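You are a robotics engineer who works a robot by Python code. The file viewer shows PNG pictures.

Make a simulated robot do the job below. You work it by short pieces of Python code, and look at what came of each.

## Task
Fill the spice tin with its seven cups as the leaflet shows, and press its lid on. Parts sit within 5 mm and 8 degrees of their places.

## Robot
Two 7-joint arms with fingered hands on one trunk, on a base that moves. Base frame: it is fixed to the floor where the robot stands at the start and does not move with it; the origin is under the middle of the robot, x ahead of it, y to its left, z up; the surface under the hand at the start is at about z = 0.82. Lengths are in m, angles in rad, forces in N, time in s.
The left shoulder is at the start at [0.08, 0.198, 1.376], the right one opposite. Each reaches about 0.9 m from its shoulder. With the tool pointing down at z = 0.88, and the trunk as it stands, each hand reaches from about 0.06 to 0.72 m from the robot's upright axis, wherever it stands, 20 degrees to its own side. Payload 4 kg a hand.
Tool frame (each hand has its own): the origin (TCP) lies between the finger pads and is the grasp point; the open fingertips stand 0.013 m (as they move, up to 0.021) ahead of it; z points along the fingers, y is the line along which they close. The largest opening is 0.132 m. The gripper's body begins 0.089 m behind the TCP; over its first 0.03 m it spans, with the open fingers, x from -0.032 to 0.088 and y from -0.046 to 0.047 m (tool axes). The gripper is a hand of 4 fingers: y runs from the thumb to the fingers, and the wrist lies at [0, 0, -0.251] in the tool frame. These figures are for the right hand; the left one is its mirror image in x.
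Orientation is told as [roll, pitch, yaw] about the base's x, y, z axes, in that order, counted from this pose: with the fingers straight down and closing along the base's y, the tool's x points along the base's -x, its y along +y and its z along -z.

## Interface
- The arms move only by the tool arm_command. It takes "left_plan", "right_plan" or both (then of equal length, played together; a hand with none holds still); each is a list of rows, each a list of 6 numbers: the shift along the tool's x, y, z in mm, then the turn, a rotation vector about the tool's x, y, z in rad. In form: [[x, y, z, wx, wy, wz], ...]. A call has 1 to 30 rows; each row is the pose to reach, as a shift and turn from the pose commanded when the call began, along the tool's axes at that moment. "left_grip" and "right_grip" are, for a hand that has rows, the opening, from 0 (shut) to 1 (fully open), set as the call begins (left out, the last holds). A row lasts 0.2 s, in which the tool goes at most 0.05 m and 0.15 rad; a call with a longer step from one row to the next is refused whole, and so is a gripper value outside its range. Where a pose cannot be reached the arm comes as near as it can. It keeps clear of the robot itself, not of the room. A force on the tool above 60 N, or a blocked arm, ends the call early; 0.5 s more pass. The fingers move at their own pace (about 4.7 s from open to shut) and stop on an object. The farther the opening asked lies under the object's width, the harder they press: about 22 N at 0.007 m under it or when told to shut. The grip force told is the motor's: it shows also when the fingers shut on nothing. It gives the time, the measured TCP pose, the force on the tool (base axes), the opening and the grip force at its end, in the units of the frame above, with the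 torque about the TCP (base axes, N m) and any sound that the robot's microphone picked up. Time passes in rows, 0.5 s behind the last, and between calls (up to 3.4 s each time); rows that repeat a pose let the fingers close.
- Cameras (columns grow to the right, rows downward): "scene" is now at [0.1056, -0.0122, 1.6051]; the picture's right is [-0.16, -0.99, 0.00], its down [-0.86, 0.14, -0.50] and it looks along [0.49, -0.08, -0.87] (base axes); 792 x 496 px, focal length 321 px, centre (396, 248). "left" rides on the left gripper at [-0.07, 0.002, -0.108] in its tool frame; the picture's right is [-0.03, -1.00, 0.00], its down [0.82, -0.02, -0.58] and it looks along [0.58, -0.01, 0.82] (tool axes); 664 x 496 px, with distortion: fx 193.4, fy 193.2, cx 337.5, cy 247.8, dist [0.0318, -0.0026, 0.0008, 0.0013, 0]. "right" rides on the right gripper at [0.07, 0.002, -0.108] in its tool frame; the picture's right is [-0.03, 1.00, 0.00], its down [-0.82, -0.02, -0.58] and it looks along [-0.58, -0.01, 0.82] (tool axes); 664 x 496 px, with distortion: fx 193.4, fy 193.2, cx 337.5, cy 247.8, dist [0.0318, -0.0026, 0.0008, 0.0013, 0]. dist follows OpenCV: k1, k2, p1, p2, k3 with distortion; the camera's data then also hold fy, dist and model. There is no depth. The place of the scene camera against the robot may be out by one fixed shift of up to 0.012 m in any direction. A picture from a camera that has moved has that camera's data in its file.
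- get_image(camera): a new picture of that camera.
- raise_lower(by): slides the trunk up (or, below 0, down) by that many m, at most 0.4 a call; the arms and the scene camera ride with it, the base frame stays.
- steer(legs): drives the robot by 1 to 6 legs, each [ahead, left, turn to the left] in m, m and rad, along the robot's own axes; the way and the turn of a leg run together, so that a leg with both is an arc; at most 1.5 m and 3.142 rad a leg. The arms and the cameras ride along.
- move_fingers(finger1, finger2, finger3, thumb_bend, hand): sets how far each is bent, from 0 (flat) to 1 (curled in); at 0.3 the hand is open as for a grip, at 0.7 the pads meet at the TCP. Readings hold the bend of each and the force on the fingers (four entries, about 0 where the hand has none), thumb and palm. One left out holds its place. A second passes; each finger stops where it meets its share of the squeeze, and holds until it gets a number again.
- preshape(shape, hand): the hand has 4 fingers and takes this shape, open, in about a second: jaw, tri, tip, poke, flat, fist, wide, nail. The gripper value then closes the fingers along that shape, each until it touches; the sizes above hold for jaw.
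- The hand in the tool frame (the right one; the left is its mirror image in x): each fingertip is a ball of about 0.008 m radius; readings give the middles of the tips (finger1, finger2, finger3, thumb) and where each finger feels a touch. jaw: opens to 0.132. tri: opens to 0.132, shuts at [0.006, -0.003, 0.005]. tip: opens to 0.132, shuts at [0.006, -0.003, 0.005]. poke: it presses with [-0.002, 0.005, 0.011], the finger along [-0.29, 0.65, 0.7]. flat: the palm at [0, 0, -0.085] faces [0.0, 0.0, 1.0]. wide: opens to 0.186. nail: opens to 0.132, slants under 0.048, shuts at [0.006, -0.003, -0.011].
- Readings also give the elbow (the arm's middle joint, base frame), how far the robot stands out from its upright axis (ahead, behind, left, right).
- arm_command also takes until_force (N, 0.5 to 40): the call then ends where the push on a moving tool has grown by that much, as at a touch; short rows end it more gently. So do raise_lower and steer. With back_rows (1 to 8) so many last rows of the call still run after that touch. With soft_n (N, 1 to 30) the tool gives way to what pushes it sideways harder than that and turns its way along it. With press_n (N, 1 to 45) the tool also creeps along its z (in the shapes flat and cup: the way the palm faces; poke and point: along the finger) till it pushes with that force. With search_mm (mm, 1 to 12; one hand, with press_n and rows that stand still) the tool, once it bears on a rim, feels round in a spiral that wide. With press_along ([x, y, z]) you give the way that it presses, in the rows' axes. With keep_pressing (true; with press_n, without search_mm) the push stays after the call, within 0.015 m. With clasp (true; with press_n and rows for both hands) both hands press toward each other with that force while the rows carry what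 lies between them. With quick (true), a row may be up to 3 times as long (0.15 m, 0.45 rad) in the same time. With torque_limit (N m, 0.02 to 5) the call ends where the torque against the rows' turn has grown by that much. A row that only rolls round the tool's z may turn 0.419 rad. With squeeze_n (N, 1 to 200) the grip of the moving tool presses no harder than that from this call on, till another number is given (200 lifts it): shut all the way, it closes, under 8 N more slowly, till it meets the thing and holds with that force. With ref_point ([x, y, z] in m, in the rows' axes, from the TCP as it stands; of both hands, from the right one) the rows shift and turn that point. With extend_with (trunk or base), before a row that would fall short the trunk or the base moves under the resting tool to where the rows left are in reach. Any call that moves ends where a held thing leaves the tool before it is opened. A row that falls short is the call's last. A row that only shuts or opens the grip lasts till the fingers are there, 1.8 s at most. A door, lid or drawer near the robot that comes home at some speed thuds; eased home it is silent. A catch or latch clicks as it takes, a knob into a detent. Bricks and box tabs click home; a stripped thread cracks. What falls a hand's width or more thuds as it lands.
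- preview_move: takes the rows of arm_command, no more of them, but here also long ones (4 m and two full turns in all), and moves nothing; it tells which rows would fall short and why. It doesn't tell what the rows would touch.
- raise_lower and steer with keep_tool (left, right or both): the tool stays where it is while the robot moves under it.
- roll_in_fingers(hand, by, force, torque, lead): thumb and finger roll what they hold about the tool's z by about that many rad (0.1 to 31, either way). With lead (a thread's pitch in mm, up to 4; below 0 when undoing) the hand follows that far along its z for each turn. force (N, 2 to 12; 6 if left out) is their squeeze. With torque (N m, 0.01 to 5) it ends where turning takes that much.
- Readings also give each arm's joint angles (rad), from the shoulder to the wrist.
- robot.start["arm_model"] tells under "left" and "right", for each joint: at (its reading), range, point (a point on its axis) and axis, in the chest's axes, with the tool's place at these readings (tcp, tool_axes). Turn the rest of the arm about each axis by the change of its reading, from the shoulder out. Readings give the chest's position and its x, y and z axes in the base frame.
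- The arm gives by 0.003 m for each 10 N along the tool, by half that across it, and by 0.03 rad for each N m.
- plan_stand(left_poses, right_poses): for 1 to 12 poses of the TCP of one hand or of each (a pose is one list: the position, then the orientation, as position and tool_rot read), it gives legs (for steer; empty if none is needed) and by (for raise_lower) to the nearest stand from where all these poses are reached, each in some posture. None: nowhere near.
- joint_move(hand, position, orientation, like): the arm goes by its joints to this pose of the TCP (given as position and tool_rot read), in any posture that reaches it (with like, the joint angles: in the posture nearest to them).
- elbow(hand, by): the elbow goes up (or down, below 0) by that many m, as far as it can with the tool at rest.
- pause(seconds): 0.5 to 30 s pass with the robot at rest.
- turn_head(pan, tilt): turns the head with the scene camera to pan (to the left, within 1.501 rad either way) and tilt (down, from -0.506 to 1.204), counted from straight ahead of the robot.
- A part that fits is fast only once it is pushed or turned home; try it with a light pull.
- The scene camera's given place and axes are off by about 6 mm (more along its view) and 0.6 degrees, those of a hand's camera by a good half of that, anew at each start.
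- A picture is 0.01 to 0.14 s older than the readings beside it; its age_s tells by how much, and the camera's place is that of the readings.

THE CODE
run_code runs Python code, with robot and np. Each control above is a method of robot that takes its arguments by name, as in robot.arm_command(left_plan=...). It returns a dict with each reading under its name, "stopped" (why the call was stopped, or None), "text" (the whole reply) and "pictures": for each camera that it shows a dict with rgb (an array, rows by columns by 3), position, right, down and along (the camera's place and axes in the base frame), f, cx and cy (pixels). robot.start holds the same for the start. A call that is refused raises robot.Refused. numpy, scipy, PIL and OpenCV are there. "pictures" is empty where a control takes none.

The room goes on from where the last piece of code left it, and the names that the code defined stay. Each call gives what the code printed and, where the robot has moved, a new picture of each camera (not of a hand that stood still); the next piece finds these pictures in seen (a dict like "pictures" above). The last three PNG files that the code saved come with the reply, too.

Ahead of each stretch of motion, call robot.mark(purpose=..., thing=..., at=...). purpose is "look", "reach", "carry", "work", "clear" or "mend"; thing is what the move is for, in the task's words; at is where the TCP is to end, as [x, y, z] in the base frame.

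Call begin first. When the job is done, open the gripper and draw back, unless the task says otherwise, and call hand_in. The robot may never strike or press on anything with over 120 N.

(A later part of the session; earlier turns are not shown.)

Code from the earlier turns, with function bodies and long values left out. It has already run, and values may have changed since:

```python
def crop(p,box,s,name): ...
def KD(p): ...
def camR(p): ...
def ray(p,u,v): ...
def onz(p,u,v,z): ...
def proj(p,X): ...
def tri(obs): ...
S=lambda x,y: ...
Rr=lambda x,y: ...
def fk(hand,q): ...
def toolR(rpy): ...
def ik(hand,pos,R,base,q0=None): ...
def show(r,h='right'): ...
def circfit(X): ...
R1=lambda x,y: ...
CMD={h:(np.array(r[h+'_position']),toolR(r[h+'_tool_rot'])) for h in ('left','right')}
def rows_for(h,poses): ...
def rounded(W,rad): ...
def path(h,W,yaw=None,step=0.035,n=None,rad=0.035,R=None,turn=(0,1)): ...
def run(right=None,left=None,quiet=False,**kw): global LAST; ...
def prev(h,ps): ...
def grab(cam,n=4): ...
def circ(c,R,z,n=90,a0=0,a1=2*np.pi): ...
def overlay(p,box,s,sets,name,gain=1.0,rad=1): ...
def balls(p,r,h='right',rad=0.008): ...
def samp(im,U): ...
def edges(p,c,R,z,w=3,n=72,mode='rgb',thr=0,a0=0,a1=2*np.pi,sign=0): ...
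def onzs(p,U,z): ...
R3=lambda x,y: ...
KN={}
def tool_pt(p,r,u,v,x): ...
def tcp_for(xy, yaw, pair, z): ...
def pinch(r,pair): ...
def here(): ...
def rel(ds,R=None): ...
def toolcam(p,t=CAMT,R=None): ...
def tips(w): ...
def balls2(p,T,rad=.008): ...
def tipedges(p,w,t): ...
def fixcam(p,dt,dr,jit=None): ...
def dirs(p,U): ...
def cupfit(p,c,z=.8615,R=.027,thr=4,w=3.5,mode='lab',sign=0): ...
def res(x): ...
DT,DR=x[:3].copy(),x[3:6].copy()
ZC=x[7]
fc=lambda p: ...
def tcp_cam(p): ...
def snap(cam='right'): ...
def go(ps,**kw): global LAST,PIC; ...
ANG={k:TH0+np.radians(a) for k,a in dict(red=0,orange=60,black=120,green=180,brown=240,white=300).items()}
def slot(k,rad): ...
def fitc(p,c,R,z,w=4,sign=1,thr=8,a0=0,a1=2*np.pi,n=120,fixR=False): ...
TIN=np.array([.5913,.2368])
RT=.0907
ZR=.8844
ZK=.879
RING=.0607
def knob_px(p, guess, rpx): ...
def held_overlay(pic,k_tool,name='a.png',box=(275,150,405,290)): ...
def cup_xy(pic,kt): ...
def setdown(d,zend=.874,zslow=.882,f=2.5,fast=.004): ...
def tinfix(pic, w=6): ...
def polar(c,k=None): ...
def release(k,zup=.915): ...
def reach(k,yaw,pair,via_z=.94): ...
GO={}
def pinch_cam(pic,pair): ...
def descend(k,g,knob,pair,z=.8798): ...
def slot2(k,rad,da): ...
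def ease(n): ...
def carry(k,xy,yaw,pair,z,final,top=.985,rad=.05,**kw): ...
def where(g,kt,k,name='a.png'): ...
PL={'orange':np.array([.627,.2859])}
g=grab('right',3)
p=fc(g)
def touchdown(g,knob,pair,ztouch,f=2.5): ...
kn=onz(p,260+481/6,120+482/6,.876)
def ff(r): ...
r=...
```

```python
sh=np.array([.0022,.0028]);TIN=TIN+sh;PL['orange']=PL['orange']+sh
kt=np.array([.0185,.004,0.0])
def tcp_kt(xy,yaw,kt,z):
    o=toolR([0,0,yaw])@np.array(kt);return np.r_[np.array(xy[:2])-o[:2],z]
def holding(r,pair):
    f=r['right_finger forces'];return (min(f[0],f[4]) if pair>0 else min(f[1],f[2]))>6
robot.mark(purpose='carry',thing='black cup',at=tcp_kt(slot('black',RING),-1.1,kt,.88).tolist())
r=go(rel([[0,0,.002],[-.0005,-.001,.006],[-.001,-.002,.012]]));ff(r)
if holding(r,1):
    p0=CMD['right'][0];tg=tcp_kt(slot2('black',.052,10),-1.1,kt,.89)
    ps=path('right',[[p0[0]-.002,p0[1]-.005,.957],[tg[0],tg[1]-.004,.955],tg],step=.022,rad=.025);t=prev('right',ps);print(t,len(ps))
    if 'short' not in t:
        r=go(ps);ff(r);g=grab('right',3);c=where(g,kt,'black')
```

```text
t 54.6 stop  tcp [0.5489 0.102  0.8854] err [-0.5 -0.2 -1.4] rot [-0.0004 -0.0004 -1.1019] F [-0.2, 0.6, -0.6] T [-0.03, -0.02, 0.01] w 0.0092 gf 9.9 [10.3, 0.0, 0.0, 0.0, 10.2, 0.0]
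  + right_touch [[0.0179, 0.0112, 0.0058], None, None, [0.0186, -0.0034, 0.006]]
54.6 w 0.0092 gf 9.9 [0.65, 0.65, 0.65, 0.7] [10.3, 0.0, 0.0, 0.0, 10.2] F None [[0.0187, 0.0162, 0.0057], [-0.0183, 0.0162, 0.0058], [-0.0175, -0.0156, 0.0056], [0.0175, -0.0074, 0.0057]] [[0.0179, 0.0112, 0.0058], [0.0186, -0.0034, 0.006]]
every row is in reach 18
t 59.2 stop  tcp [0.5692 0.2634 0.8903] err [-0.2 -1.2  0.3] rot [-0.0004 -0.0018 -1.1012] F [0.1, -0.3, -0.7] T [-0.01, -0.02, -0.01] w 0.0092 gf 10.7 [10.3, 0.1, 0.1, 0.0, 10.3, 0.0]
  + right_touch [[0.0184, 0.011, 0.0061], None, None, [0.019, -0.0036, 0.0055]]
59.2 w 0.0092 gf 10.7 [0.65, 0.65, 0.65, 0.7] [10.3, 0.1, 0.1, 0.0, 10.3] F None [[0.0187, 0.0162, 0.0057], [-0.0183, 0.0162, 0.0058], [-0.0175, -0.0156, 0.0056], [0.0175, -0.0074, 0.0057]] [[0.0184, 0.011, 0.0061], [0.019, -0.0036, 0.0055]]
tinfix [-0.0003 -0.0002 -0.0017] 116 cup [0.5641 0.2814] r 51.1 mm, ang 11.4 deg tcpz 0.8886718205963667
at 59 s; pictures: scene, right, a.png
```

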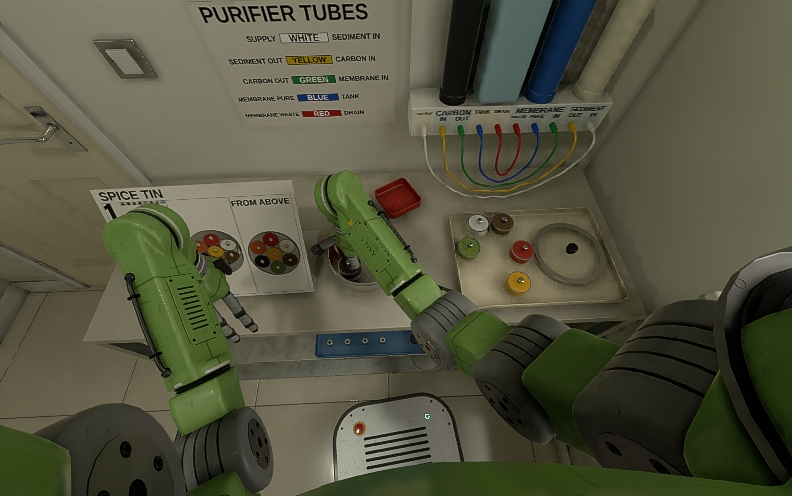

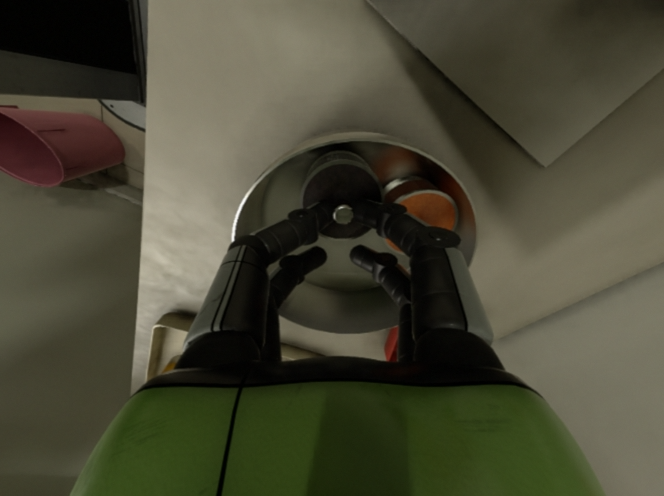

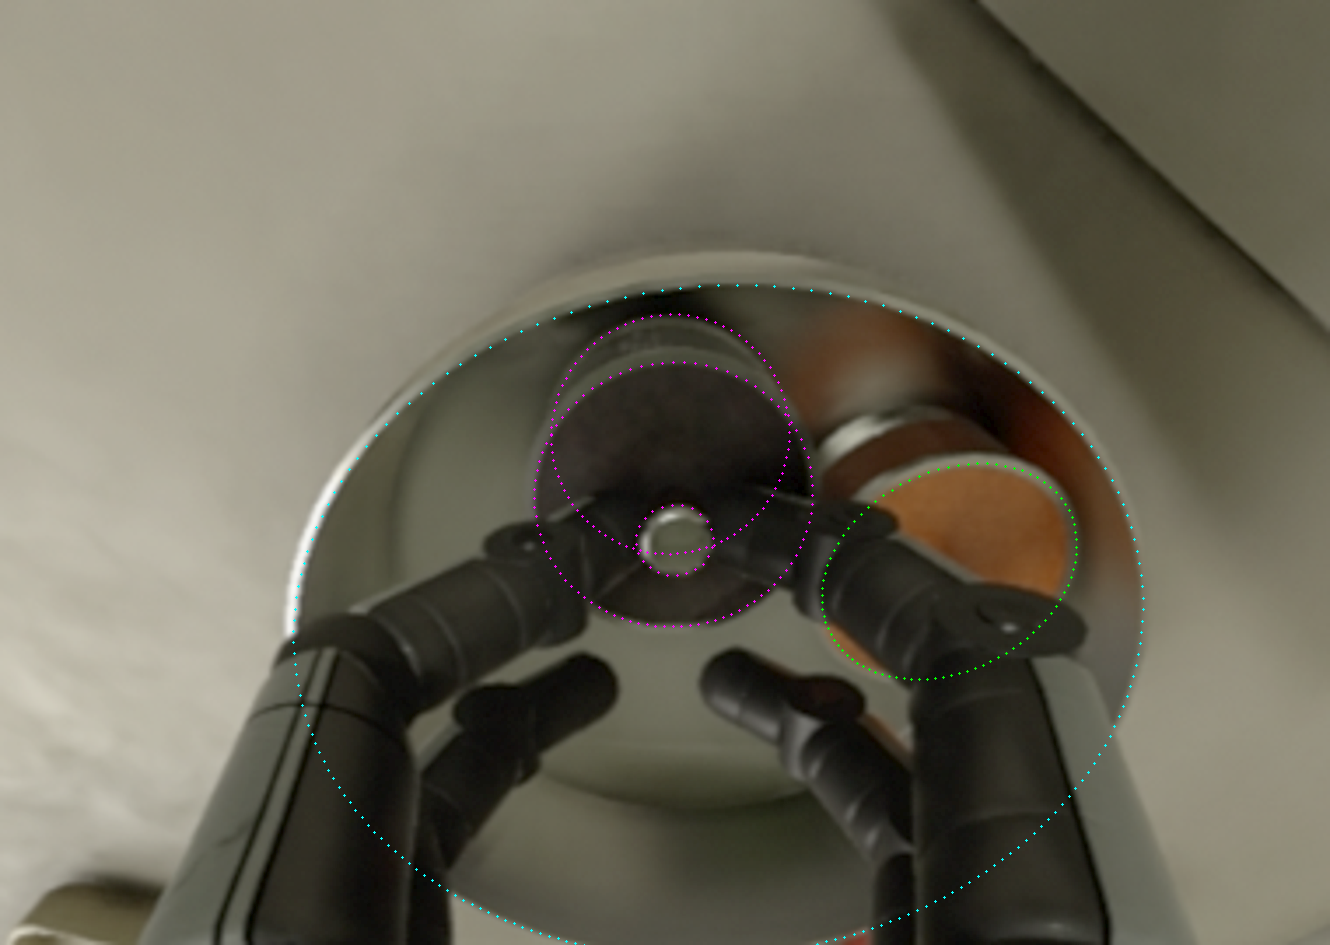

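```python
def nudge(g,kt,target,z=.8842):
    q,d,n=tinfix(g);c=cup_xy(g,kt)+d[:2];dd=np.r_[target-c,z-(tcp_cam(g)[0][2]+.5*d[2])]
    go(rel([dd*f for f in (.25,.7,1)]));return grab('right',3)
g=nudge(g,kt,slot('black',RING-.0005));c=where(g,kt,'black')
r=setdown(slot('black',RING)-c);g=grab('right',3);c=where(g,kt,'black')
```

```text
t 60.3 stop  tcp [0.5753 0.2777 0.8848] err [ 0.7 -0.1  0.1] rot [-0.001  -0.0021 -1.1006] F [0.5, 0.3, -1.6] T [-0.03, -0.01, 0.03] w 0.0092 gf 9.8 [10.3, 0.0, 0.1, 0.0, 10.2, 0.0]
  + right_touch [[0.0177, 0.0108, 0.0059], None, None, [0.0189, -0.0029, 0.0057]]
tinfix [-0.0003 -0.0004 -0.0005] 98 cup [0.5702 0.2955] r 60.6 mm, ang -1.1 deg tcpz 0.8843820714868167
(resync) t 62.1 stop stopped in row 7 (right hand): the force on the tool changed tcp [0.572  0.2773 0.8796] err [-1.6 -0.2  6.2] rot [-0.0001 -0.0024 -1.1001] F [0.4, -0.3, -0.8] T [0.01, 0.01, -0.03] w 0.0092 gf 9.8 [10.3, 0.1, 0.1, 0.1, 10.1, 0.0]
  + right_touch [[0.0177, 0.011, 0.0062], None, None, [0.0189, -0.0032, 0.0045]]
tinfix [-0.0002 -0.0012 -0.001 ] 100 cup [0.567  0.2943] r 60.8 mm, ang 2.1 deg tcpz 0.8785237495294842
at 62 s; pictures: scene, right, a.png
```

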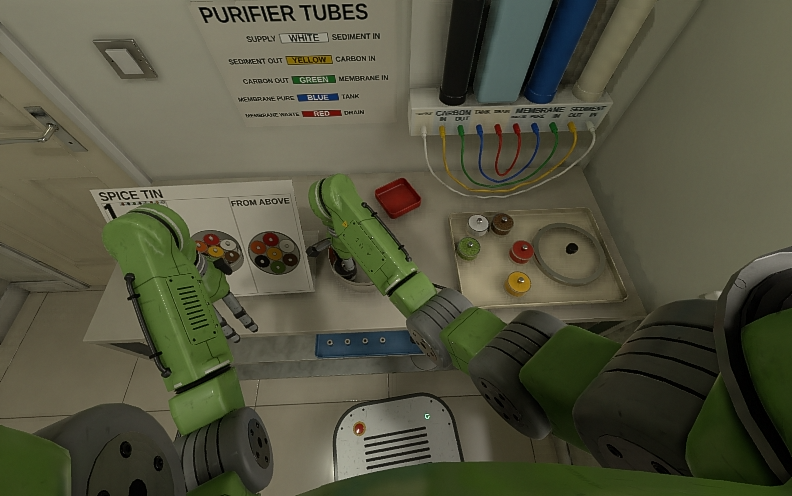

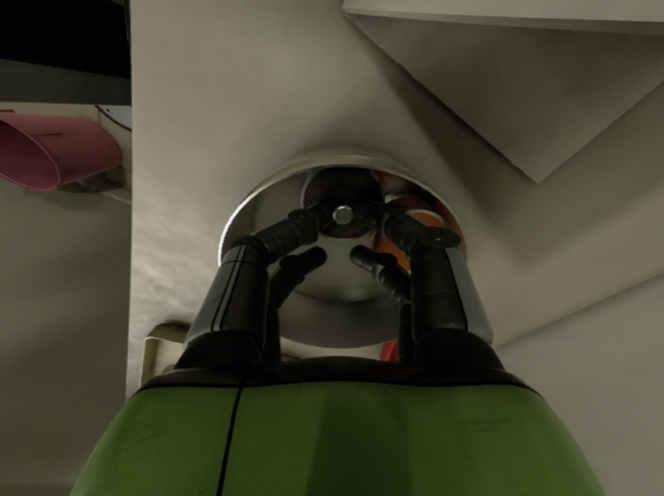

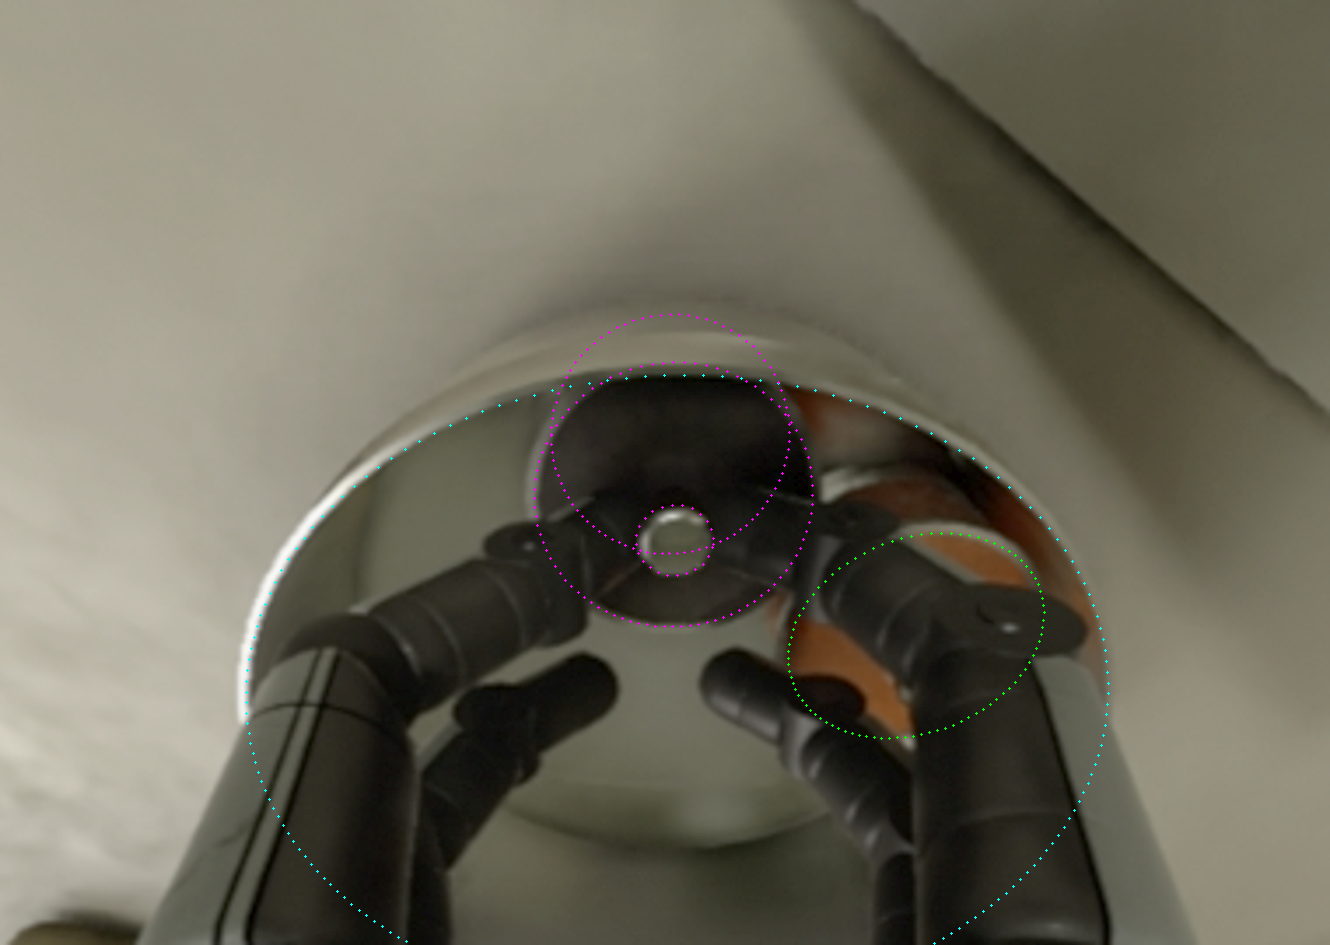

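```python
d=slot('black',RING)-c
r=go(rel([np.r_[d*.8,0]]));g=grab('right',3);c=where(g,kt,'black')
def release(k,zup=.917,b=.62):
    p0,Rc=CMD['right'];dz=zup-p0[2]
    robot.mark(purpose='clear',thing=k+' cup',at=[p0[0],p0[1],zup])
    r=robot.move_fingers(finger1=b,thumb_bend=b,finger2=b,finger3=b,hand='right');ff(r)
    if max(r['right_finger forces'])>.6: print('still touching');return None
    r=go(rel([[0,0,dz*f] for f in (.1,.35,.7,1)]))
    return grab('right',3)
def placed(g,k,name='a.png'):
    q,d,n=tinfix(g);print('tinfix',d,n)
    for kk,v in PL.items():
        if kk in('black','white'): c,m=cupfit(q,v,z=ZC+.001,mode='gray',sign=1 if kk=='black' else -1,w=2.5,thr=5)
        else: c,m=cupfit(q,v,z=ZC+.001,thr=3)
        print(kk,c,m,polar(c,kk),'| was',polar(v,kk))
    u,v=proj(q,np.r_[TIN,ZR])[0];u=int(np.clip(u,170,494));v=int(np.clip(v,150,340))
    overlay(q,(u-170,v-150,u+170,v+110),4,[circ(TIN,RT,ZR,200)]+[np.r_[circ(v,.0272,ZC+.001,60),circ(v,.007,ZK+.001,16)] for v in PL.values()],name,1.5)
    return q
if np.linalg.norm(slot('black',RING)-c)<.002:
    PL['black']=c;g=release('black')
    if g: GO['black']=g;q=placed(g,'black')
```

```text
t 62.5 stop  tcp [0.5713 0.278  0.8788] err [-2.4  0.1 -0.8] rot [-0.0018 -0.0015 -1.101 ] F [-0.8, -0.4, 0.6] T [0.04, -0.03, 0.04] w 0.0092 gf 10.6 [10.3, 0.0, 0.0, 0.0, 10.6, 0.0]
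  + right_touch [[0.0189, 0.0104, 0.0059], None, None, [0.0191, -0.003, 0.0048]]
tinfix [ 0.0014 -0.0011 -0.0004] 105 cup [0.5679 0.2952] r 61.2 mm, ang 1.0 deg tcpz 0.8783678048546864
63.8 w 0.0225 gf 0.5 [0.65, 0.62, 0.62, 0.62] [0.9, 0.2, 0.1, 0.0, 0.1] F [0.02, -0.22, 0.95] [[0.018, 0.0162, 0.0044], [-0.0186, 0.0215, 0.0051], [-0.0185, -0.0217, 0.0052], [0.0176, -0.0223, 0.0043]] [[0.0193, 0.0126, 0.0122]]
still touching
at 64 s; pictures: scene, right, a.png
```

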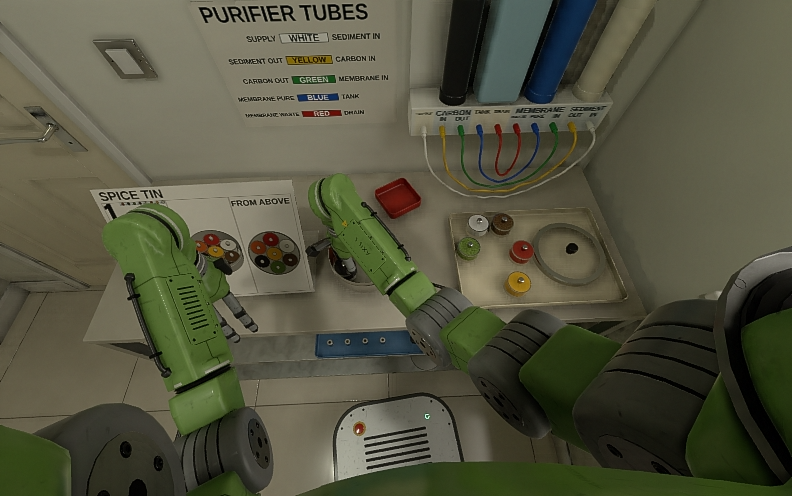

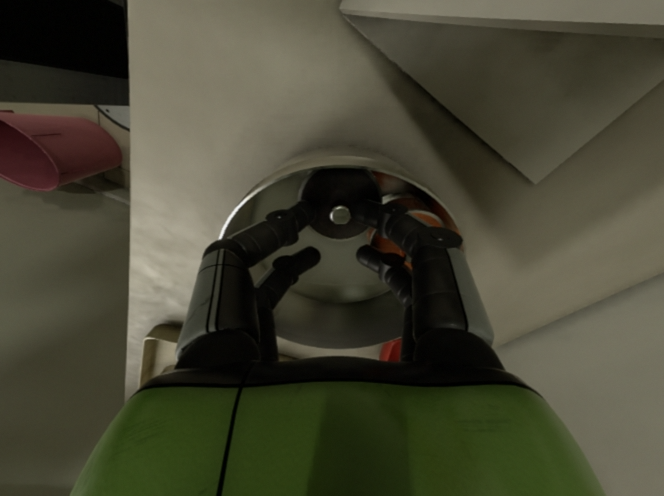

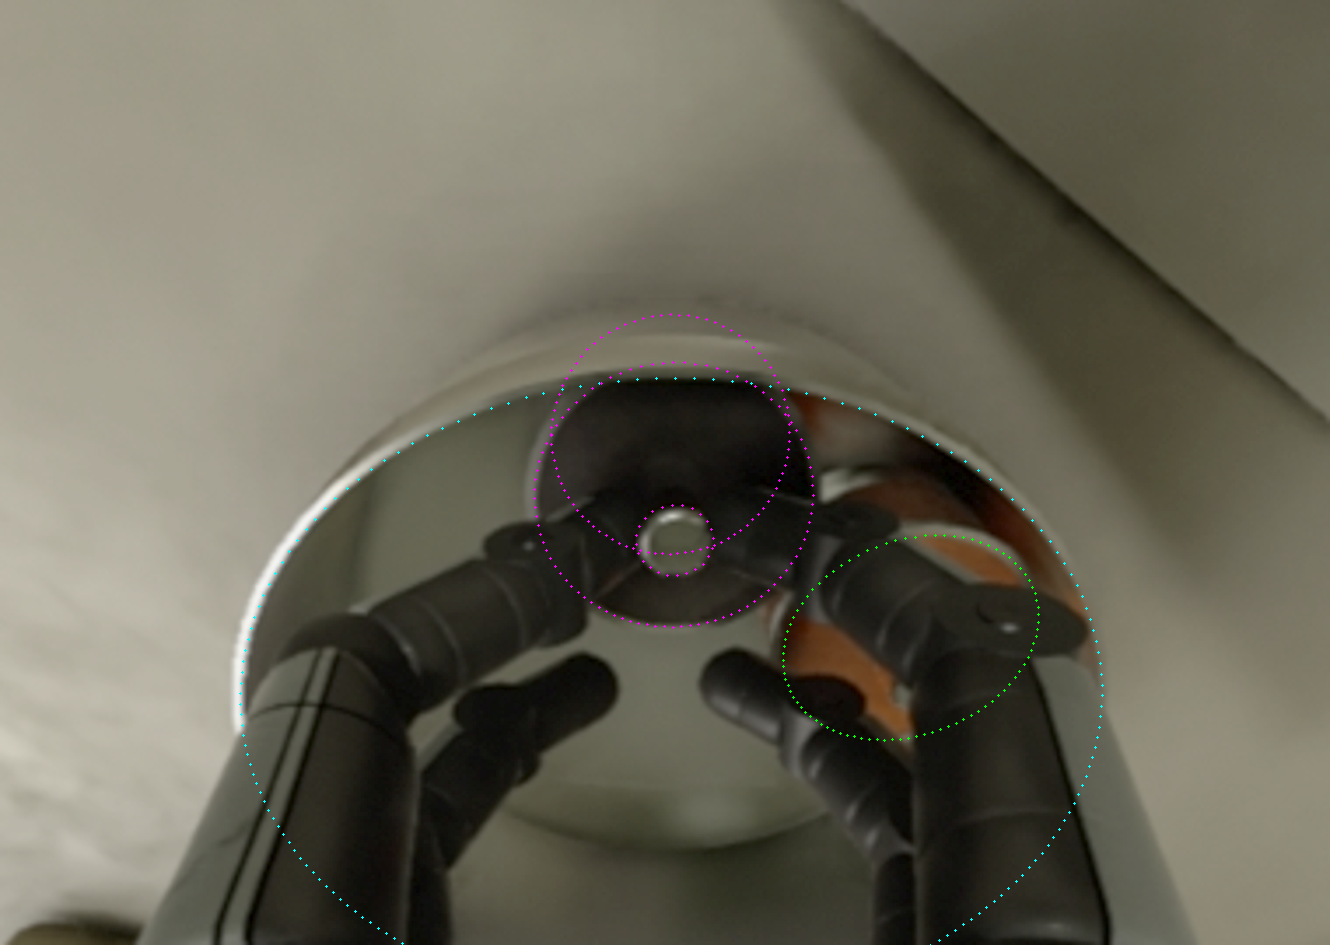

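```python
dz=.917-CMD['right'][0][2]
r=go(rel([[0,0,dz*f] for f in (.1,.35,.7,1)]))
g=GO['black']=grab('right',3);q=placed(g,'black')
```

```text
t 65.1 stop  tcp [0.574  0.2759 0.917 ] err [ 0.3 -2.   0. ] rot [ 0.     -0.0021 -1.1002] F [-0.3, -0.1, -0.4] T [0.0, 0.03, -0.04] w 0.028 gf 0.0 [0.0, 0.0, 0.0, 0.0, 0.0, 0.0]
tinfix [-0.0003  0.0006 -0.0015] 102
orange [0.6281 0.2884 0.0267] 45 r 59.8 mm, ang 1.0 deg | was r 60.7 mm, ang 0.3 deg
black [0.5654 0.2943 0.0269] 56 r 61.5 mm, ang 3.5 deg | was r 61.2 mm, ang 1.0 deg
at 65 s; pictures: scene, right, a.png
```

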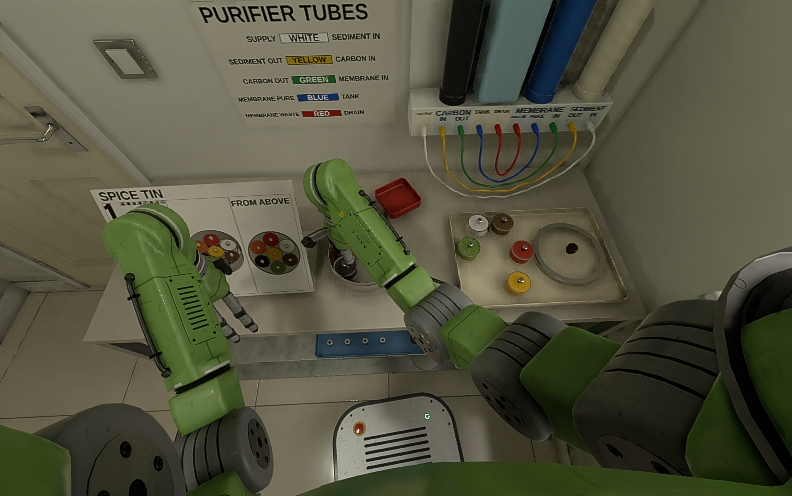

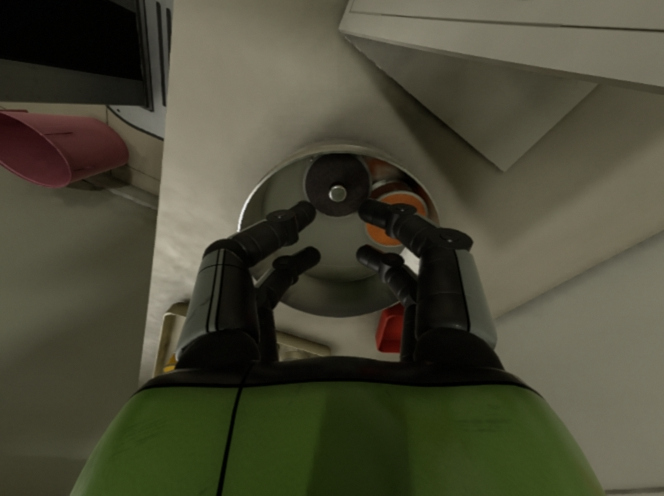

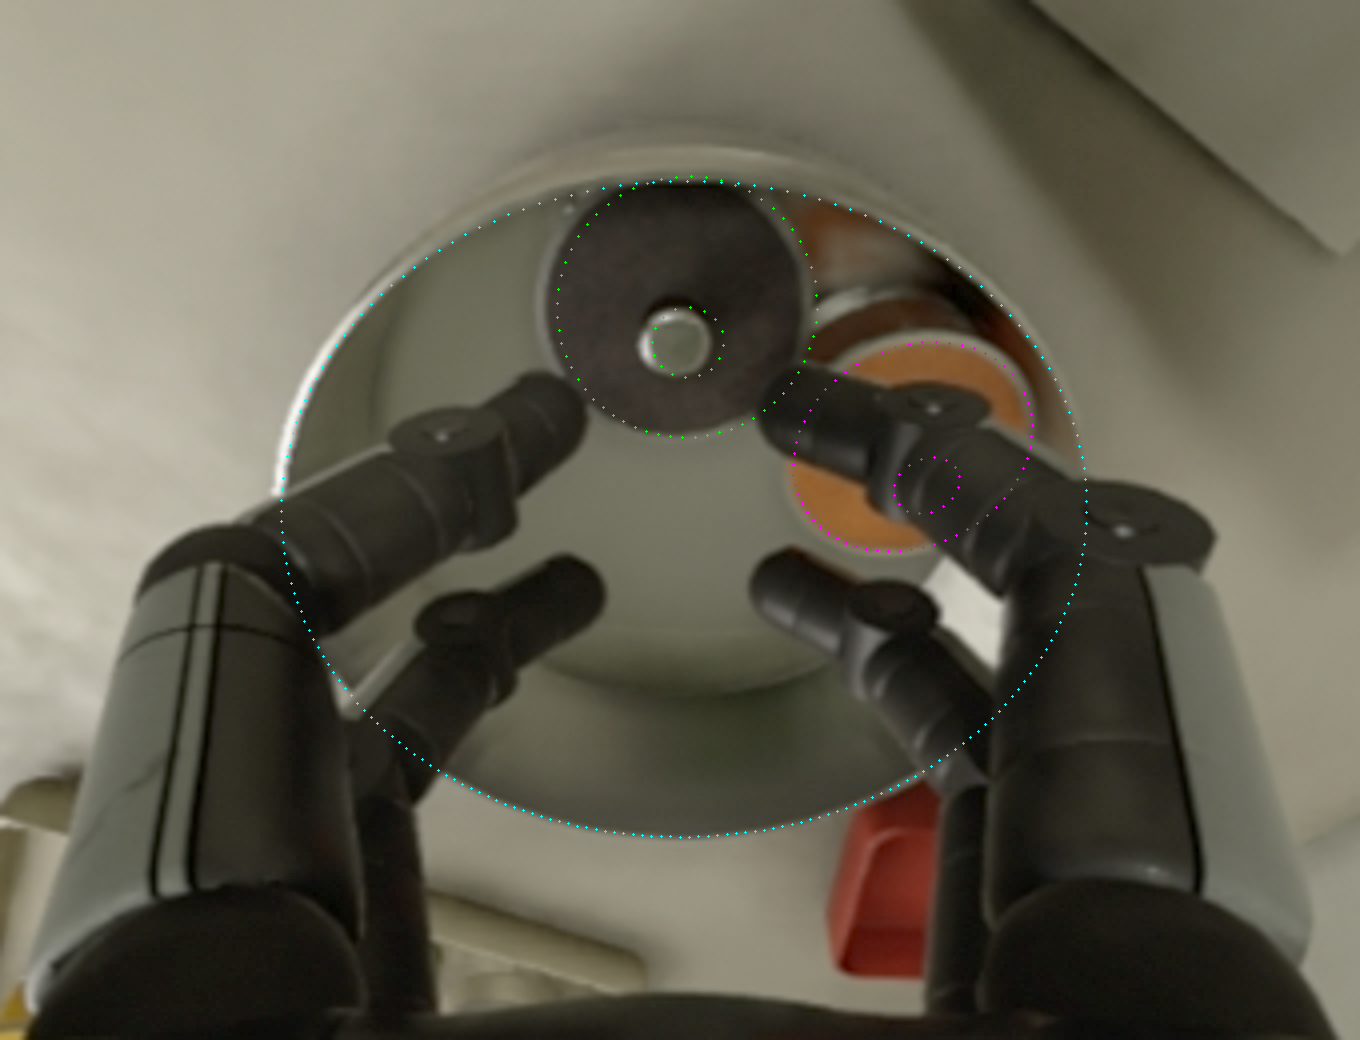

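```python
PL['black']=np.array([.5654,.2943]);PL['orange']=np.array([.6287,.2886])
for k in ANG: ANG[k]+=np.radians(1.7)
KN['green']=np.array([.573,-.0387,ZK]);KN['white']=np.array([.644,-.0852,ZK]);KN['brown']=np.array([.638,-.154,ZK]);KN['red']=np.array([.5412,-.1778,ZK]);KN['yellow']=np.array([.4533,-.1355,ZK])
def hover_view(g,k,pair):
    p=fc(g);c,m=cupfit(p,KN[k],z=ZC,thr=3,mode='gray' if k=='white' else 'lab',sign=-1 if k=='white' else 0);print(k,c,m)
    box=(260,130,420,270) if pair>0 else (260,165,420,305)
    overlay(p,box,6,[circ(c,.0272,ZC),circ(c,.007,ZK,24)],'b.png',1.5);return p,c
g=reach('green',-.3,1)
if g: p,c=hover_view(g,'green',1)
```

```text
t 68.3 stop  tcp [ 0.5924 -0.0432  0.9006] err [ 2.2  0.9 -1.4] rot [ 0.0028  0.0045 -0.3031] F [-0.6, 0.2, 0.5] T [-0.02, -0.03, 0.02] w 0.028 gf 0.0 [0.0, 0.0, 0.0, 0.0, 0.0, 0.0]
green [ 0.573  -0.0386  0.0273] 57
at 68 s; pictures: scene, right, b.png
```

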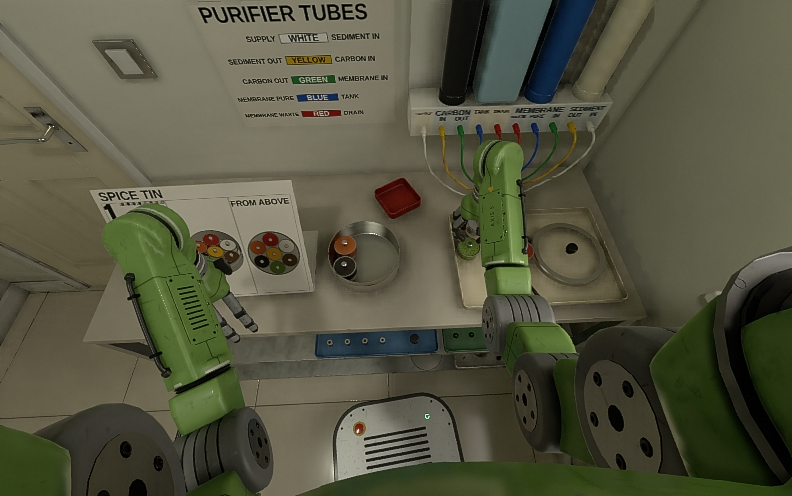

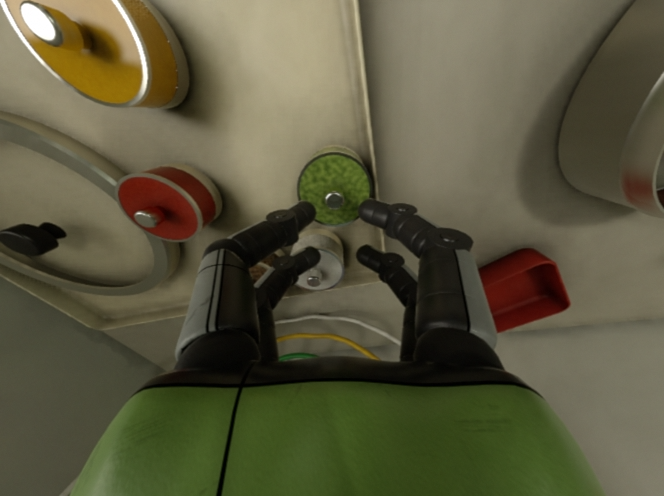

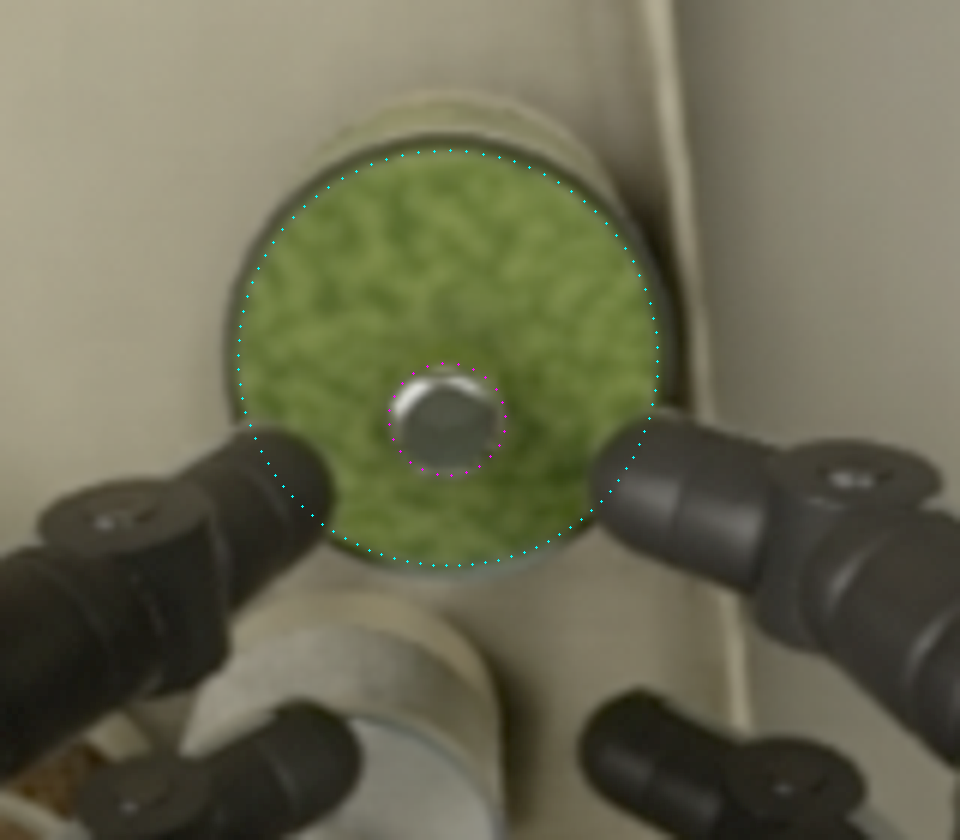

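```python
def heldfit(pic,pair,k,z0=0.0):
    # cup axis in the tool frame, from the coloured top (tool z of the knob's top is z0)
    q=fixcam(toolcam(pic),DT,DR)
    c,m=cupfit(q,(pair*.018,0),z=z0+.014,thr=3,w=5,mode='gray' if k=='white' else 'lab',sign=-1 if k=='white' else 0)
    return np.r_[c[:2],z0],c[2],m
def close_pair(pair,b=.712):
    kw=dict(finger1=b,thumb_bend=b,finger2=.65,finger3=.65) if pair>0 else dict(finger2=b,finger3=b,finger1=.63,thumb_bend=.63)
    r=robot.move_fingers(hand='right',**kw);ff(r);return r
def take(k,g,c,yaw,pair):
    robot.mark(purpose='reach',thing=k+' cup',at=tcp_for(c,yaw,pair,.879).tolist())
    r=touchdown(g,c,pair,.8785);g=grab('right',3);kt,R,m=heldfit(g,pair,k);print('before',kt,R,m)
    if not r['stopped'] or abs(kt[0]-pair*.018)>.0022 or abs(kt[1])>.003 or m<25:
        held_overlay(g,kt,box=(275,130,405,270) if pair>0 else (275,160,405,300));return None
    r=close_pair(pair);g=grab('right',3);kt,R,m=heldfit(g,pair,k);print('held',kt,R,m)
    held_overlay(g,kt,box=(275,130,405,270) if pair>0 else (275,160,405,300));return kt
kt=take('green',g,c,-.3,1)
```

```text
corr [-0.0023 -0.0008]
(resync) t 70.7 stop stopped in row 9 (right hand): the force on the tool changed tcp [ 0.588  -0.0451  0.8789] err [ 0.1 -0.3  4.6] rot [ 0.0047  0.0026 -0.3025] F [-0.3, 1.4, 1.5] T [0.03, 0.03, -0.04] w 0.0274 gf 0.6 [1.3, 0.1, 0.1, 0.0, 0.0, 0.0]
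  + right_touch [[0.0174, 0.0197, 0.0145], None, None, None]
left [0.0021 0.0011]
before [0.0168 0.0014 0.    ] 0.027182237884447125 54
72.0 w 0.0089 gf 12.0 [0.63, 0.65, 0.65, 0.71] [15.5, 0.0, 0.0, 0.0, 8.4] F [-0.52, -1.24, 4.21] [[0.0183, 0.0192, 0.0078], [-0.0175, 0.0157, 0.005], [-0.0172, -0.0158, 0.0047], [0.0182, -0.0039, 0.003]] [[0.0164, 0.0159, 0.0121], [0.0169, 0.0017, 0.0046]]
held [0.0164 0.0046 0.    ] 0.027615408260116756 38
at 72 s; pictures: scene, right, a.png
```

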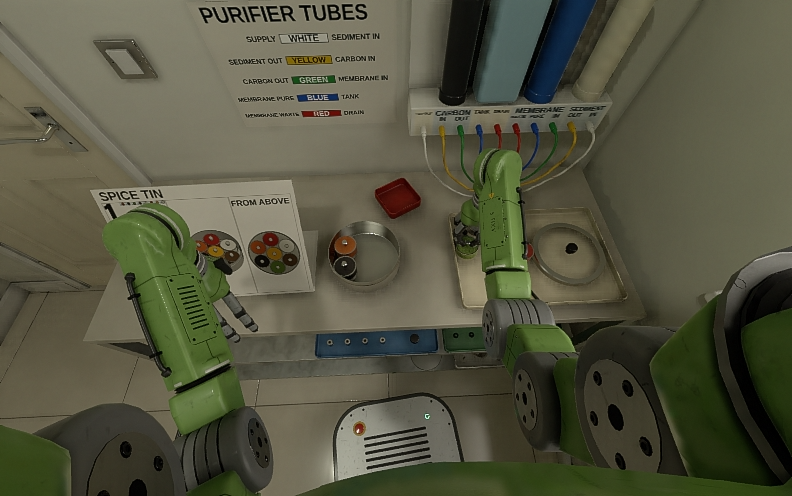

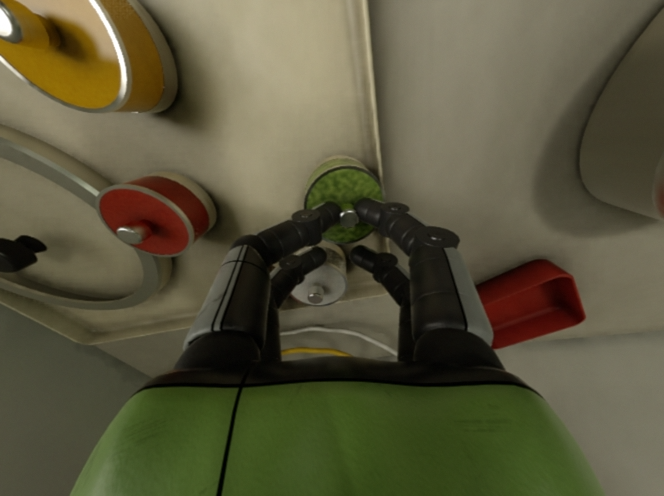

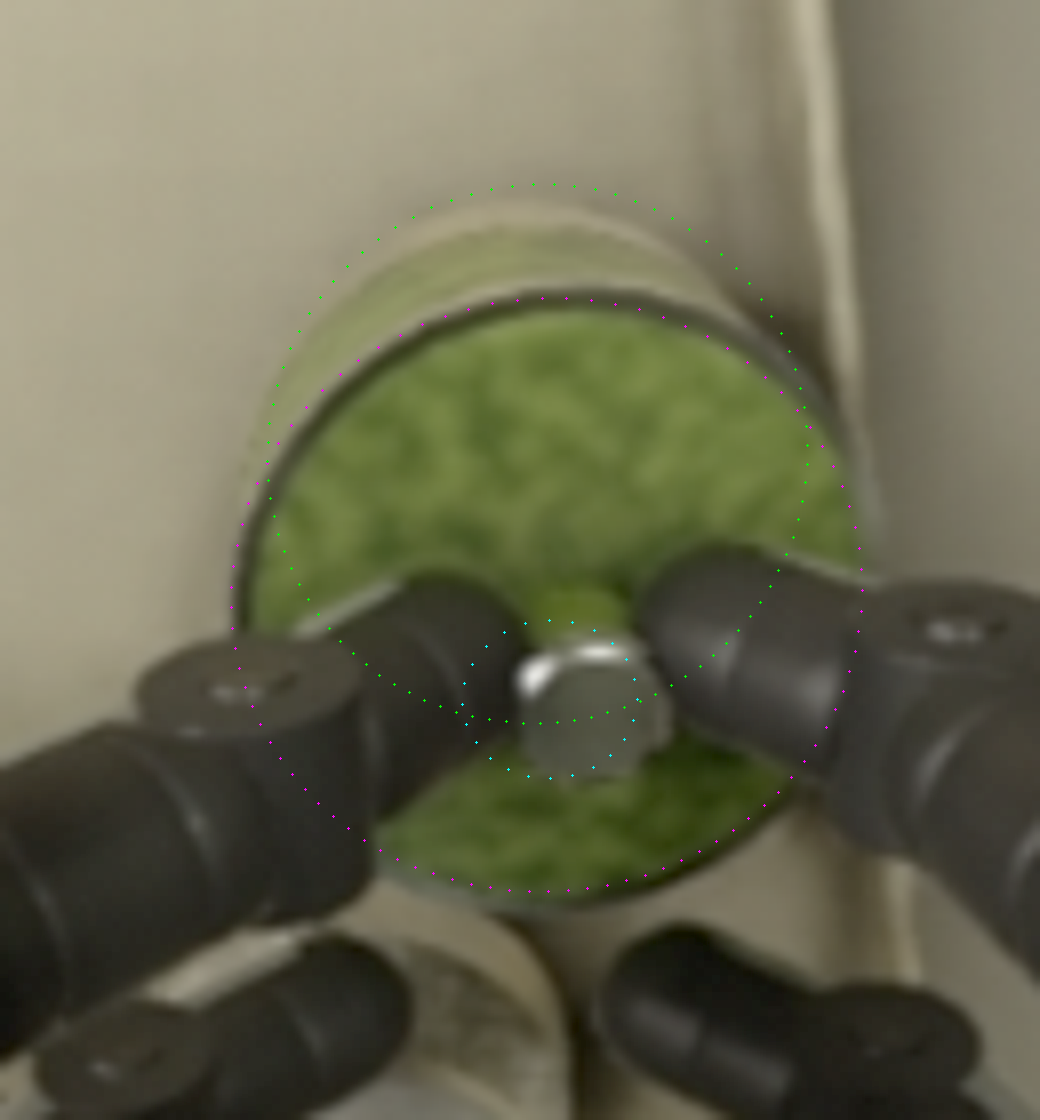

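```python
robot.mark(purpose='mend',thing='green cup',at=tcp_for(c,-.3,1,.88).tolist())
r=go(rel([[0,0,.0005],[.0005,.0005,.0012],[.0015,.001,.0012]]),right_grip=.2);ff(r)
g=grab('right',3);kt,R,m=heldfit(g,1,'green',z0=.001);print(kt,R,m)
held_overlay(g,kt,box=(275,130,405,270))
```

```text
t 73.9 stop  tcp [ 0.5906 -0.0447  0.8782] err [ 1.1 -0.6 -1.9] rot [ 0.0054  0.0041 -0.3043] F [-0.4, -0.2, 0.5] T [0.0, 0.02, -0.01] w 0.0269 gf 0.0 [0.0, 0.0, 0.1, 0.0, 0.0, 0.0]
73.9 w 0.0269 gf 0.0 [0.62, 0.62, 0.62, 0.62] [0.0, 0.0, 0.1, 0.0, 0.0] F None [[0.0179, 0.0215, 0.0046], [-0.0181, 0.0211, 0.0045], [-0.0176, -0.0212, 0.0052], [0.0191, -0.0204, 0.0051]] []
[0.0153 0.0017 0.001 ] 0.02748029681363394 55
at 74 s; pictures: scene, right, a.png
```

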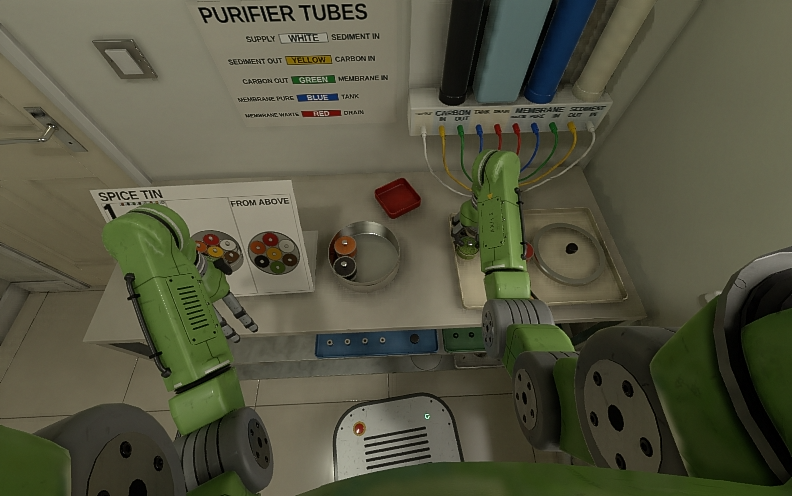

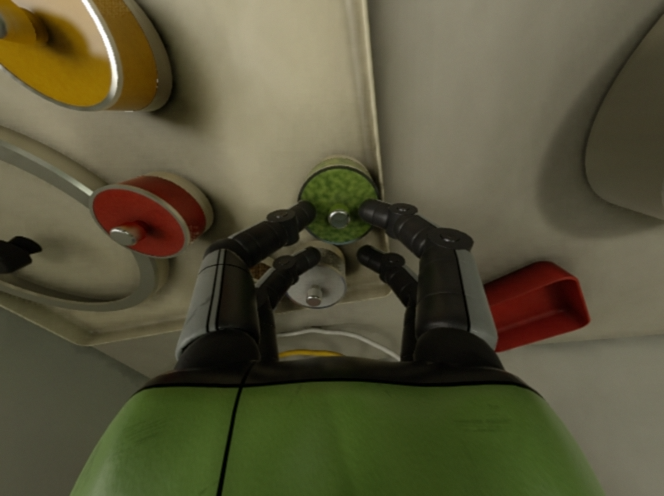

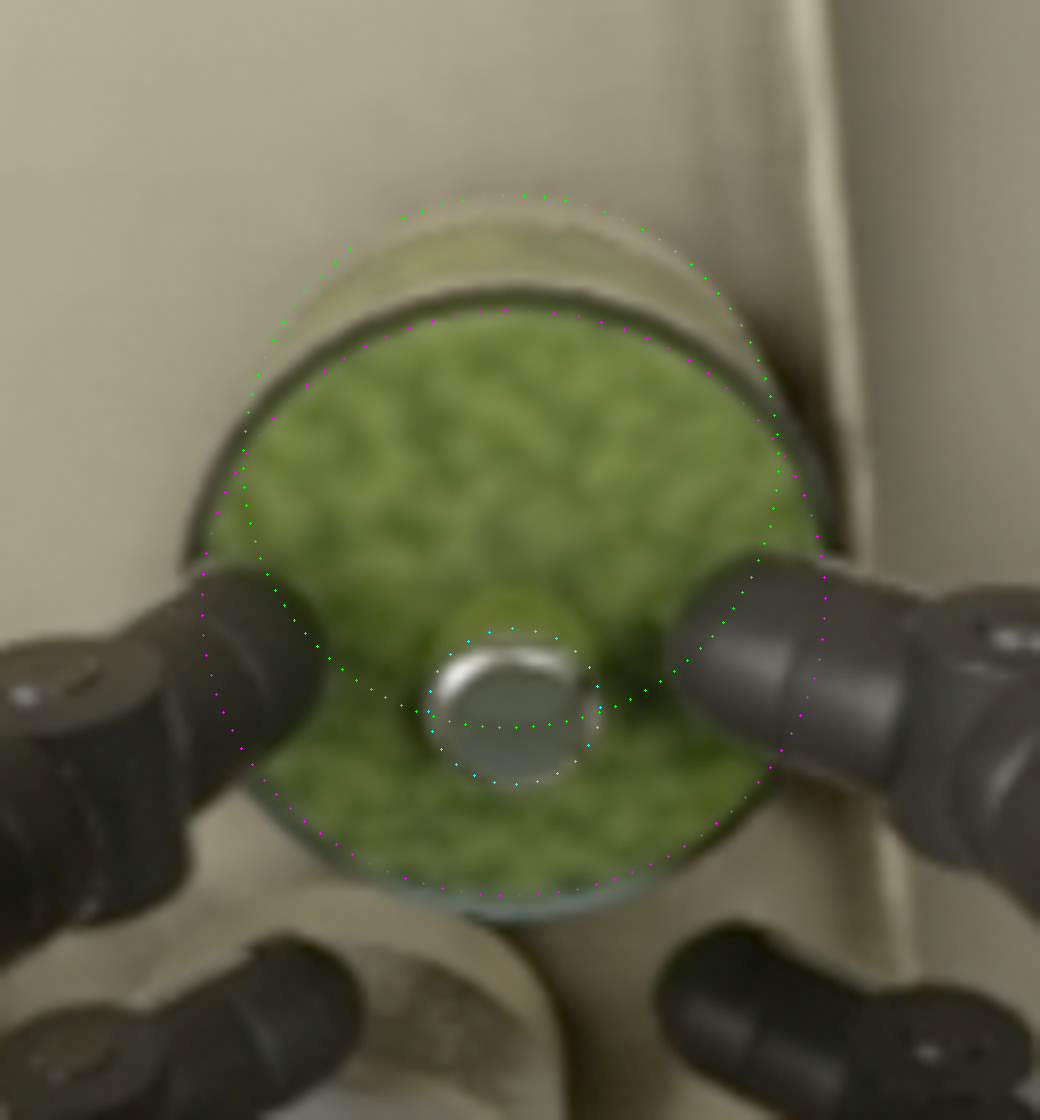

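```python
def centre(kt,pair,dz=0):
    d=CMD['right'][1]@np.array([kt[0]-pair*.018,kt[1],0]);d[2]=dz
    return go(rel([d*.6,d]))
r=centre(kt,1,.0004);g=grab('right',3);kt,R,m=heldfit(g,1,'green',z0=.001);print(kt,R,m)
if abs(kt[0]-.018)<.0015 and max(r['right_finger forces'])<.3:
    r=close_pair(1);g=grab('right',3);kt,R,m=heldfit(g,1,'green',z0=.001);print('held',kt,R,m)
held_overlay(g,kt,box=(275,130,405,270))
```

```text
t 74.6 stop  tcp [ 0.5933 -0.0442  0.8803] err [ 0.7 -0.9 -0.2] rot [ 0.0044  0.0037 -0.3034] F [0.0, 0.2, 0.2] T [-0.01, 0.03, 0.0] w 0.0268 gf 0.0 [0.0, 0.1, 0.0, 0.0, 0.0, 0.0]
[0.0181 0.0002 0.001 ] 0.02741331377829176 55
75.8 w 0.0092 gf 13.2 [0.62, 0.65, 0.65, 0.71] [15.9, 0.0, 0.0, 0.0, 11.2] F [-0.21, -0.93, 2.26] [[0.0179, 0.0188, 0.0081], [-0.0183, 0.0166, 0.0052], [-0.0175, -0.0157, 0.0048], [0.0173, -0.0047, 0.0036]] [[0.0178, 0.0161, 0.01], [0.0178, 0.0002, 0.0045]]
held [0.0184 0.0048 0.001 ] 0.02785438847252732 35
at 76 s; pictures: scene, right, a.png
```

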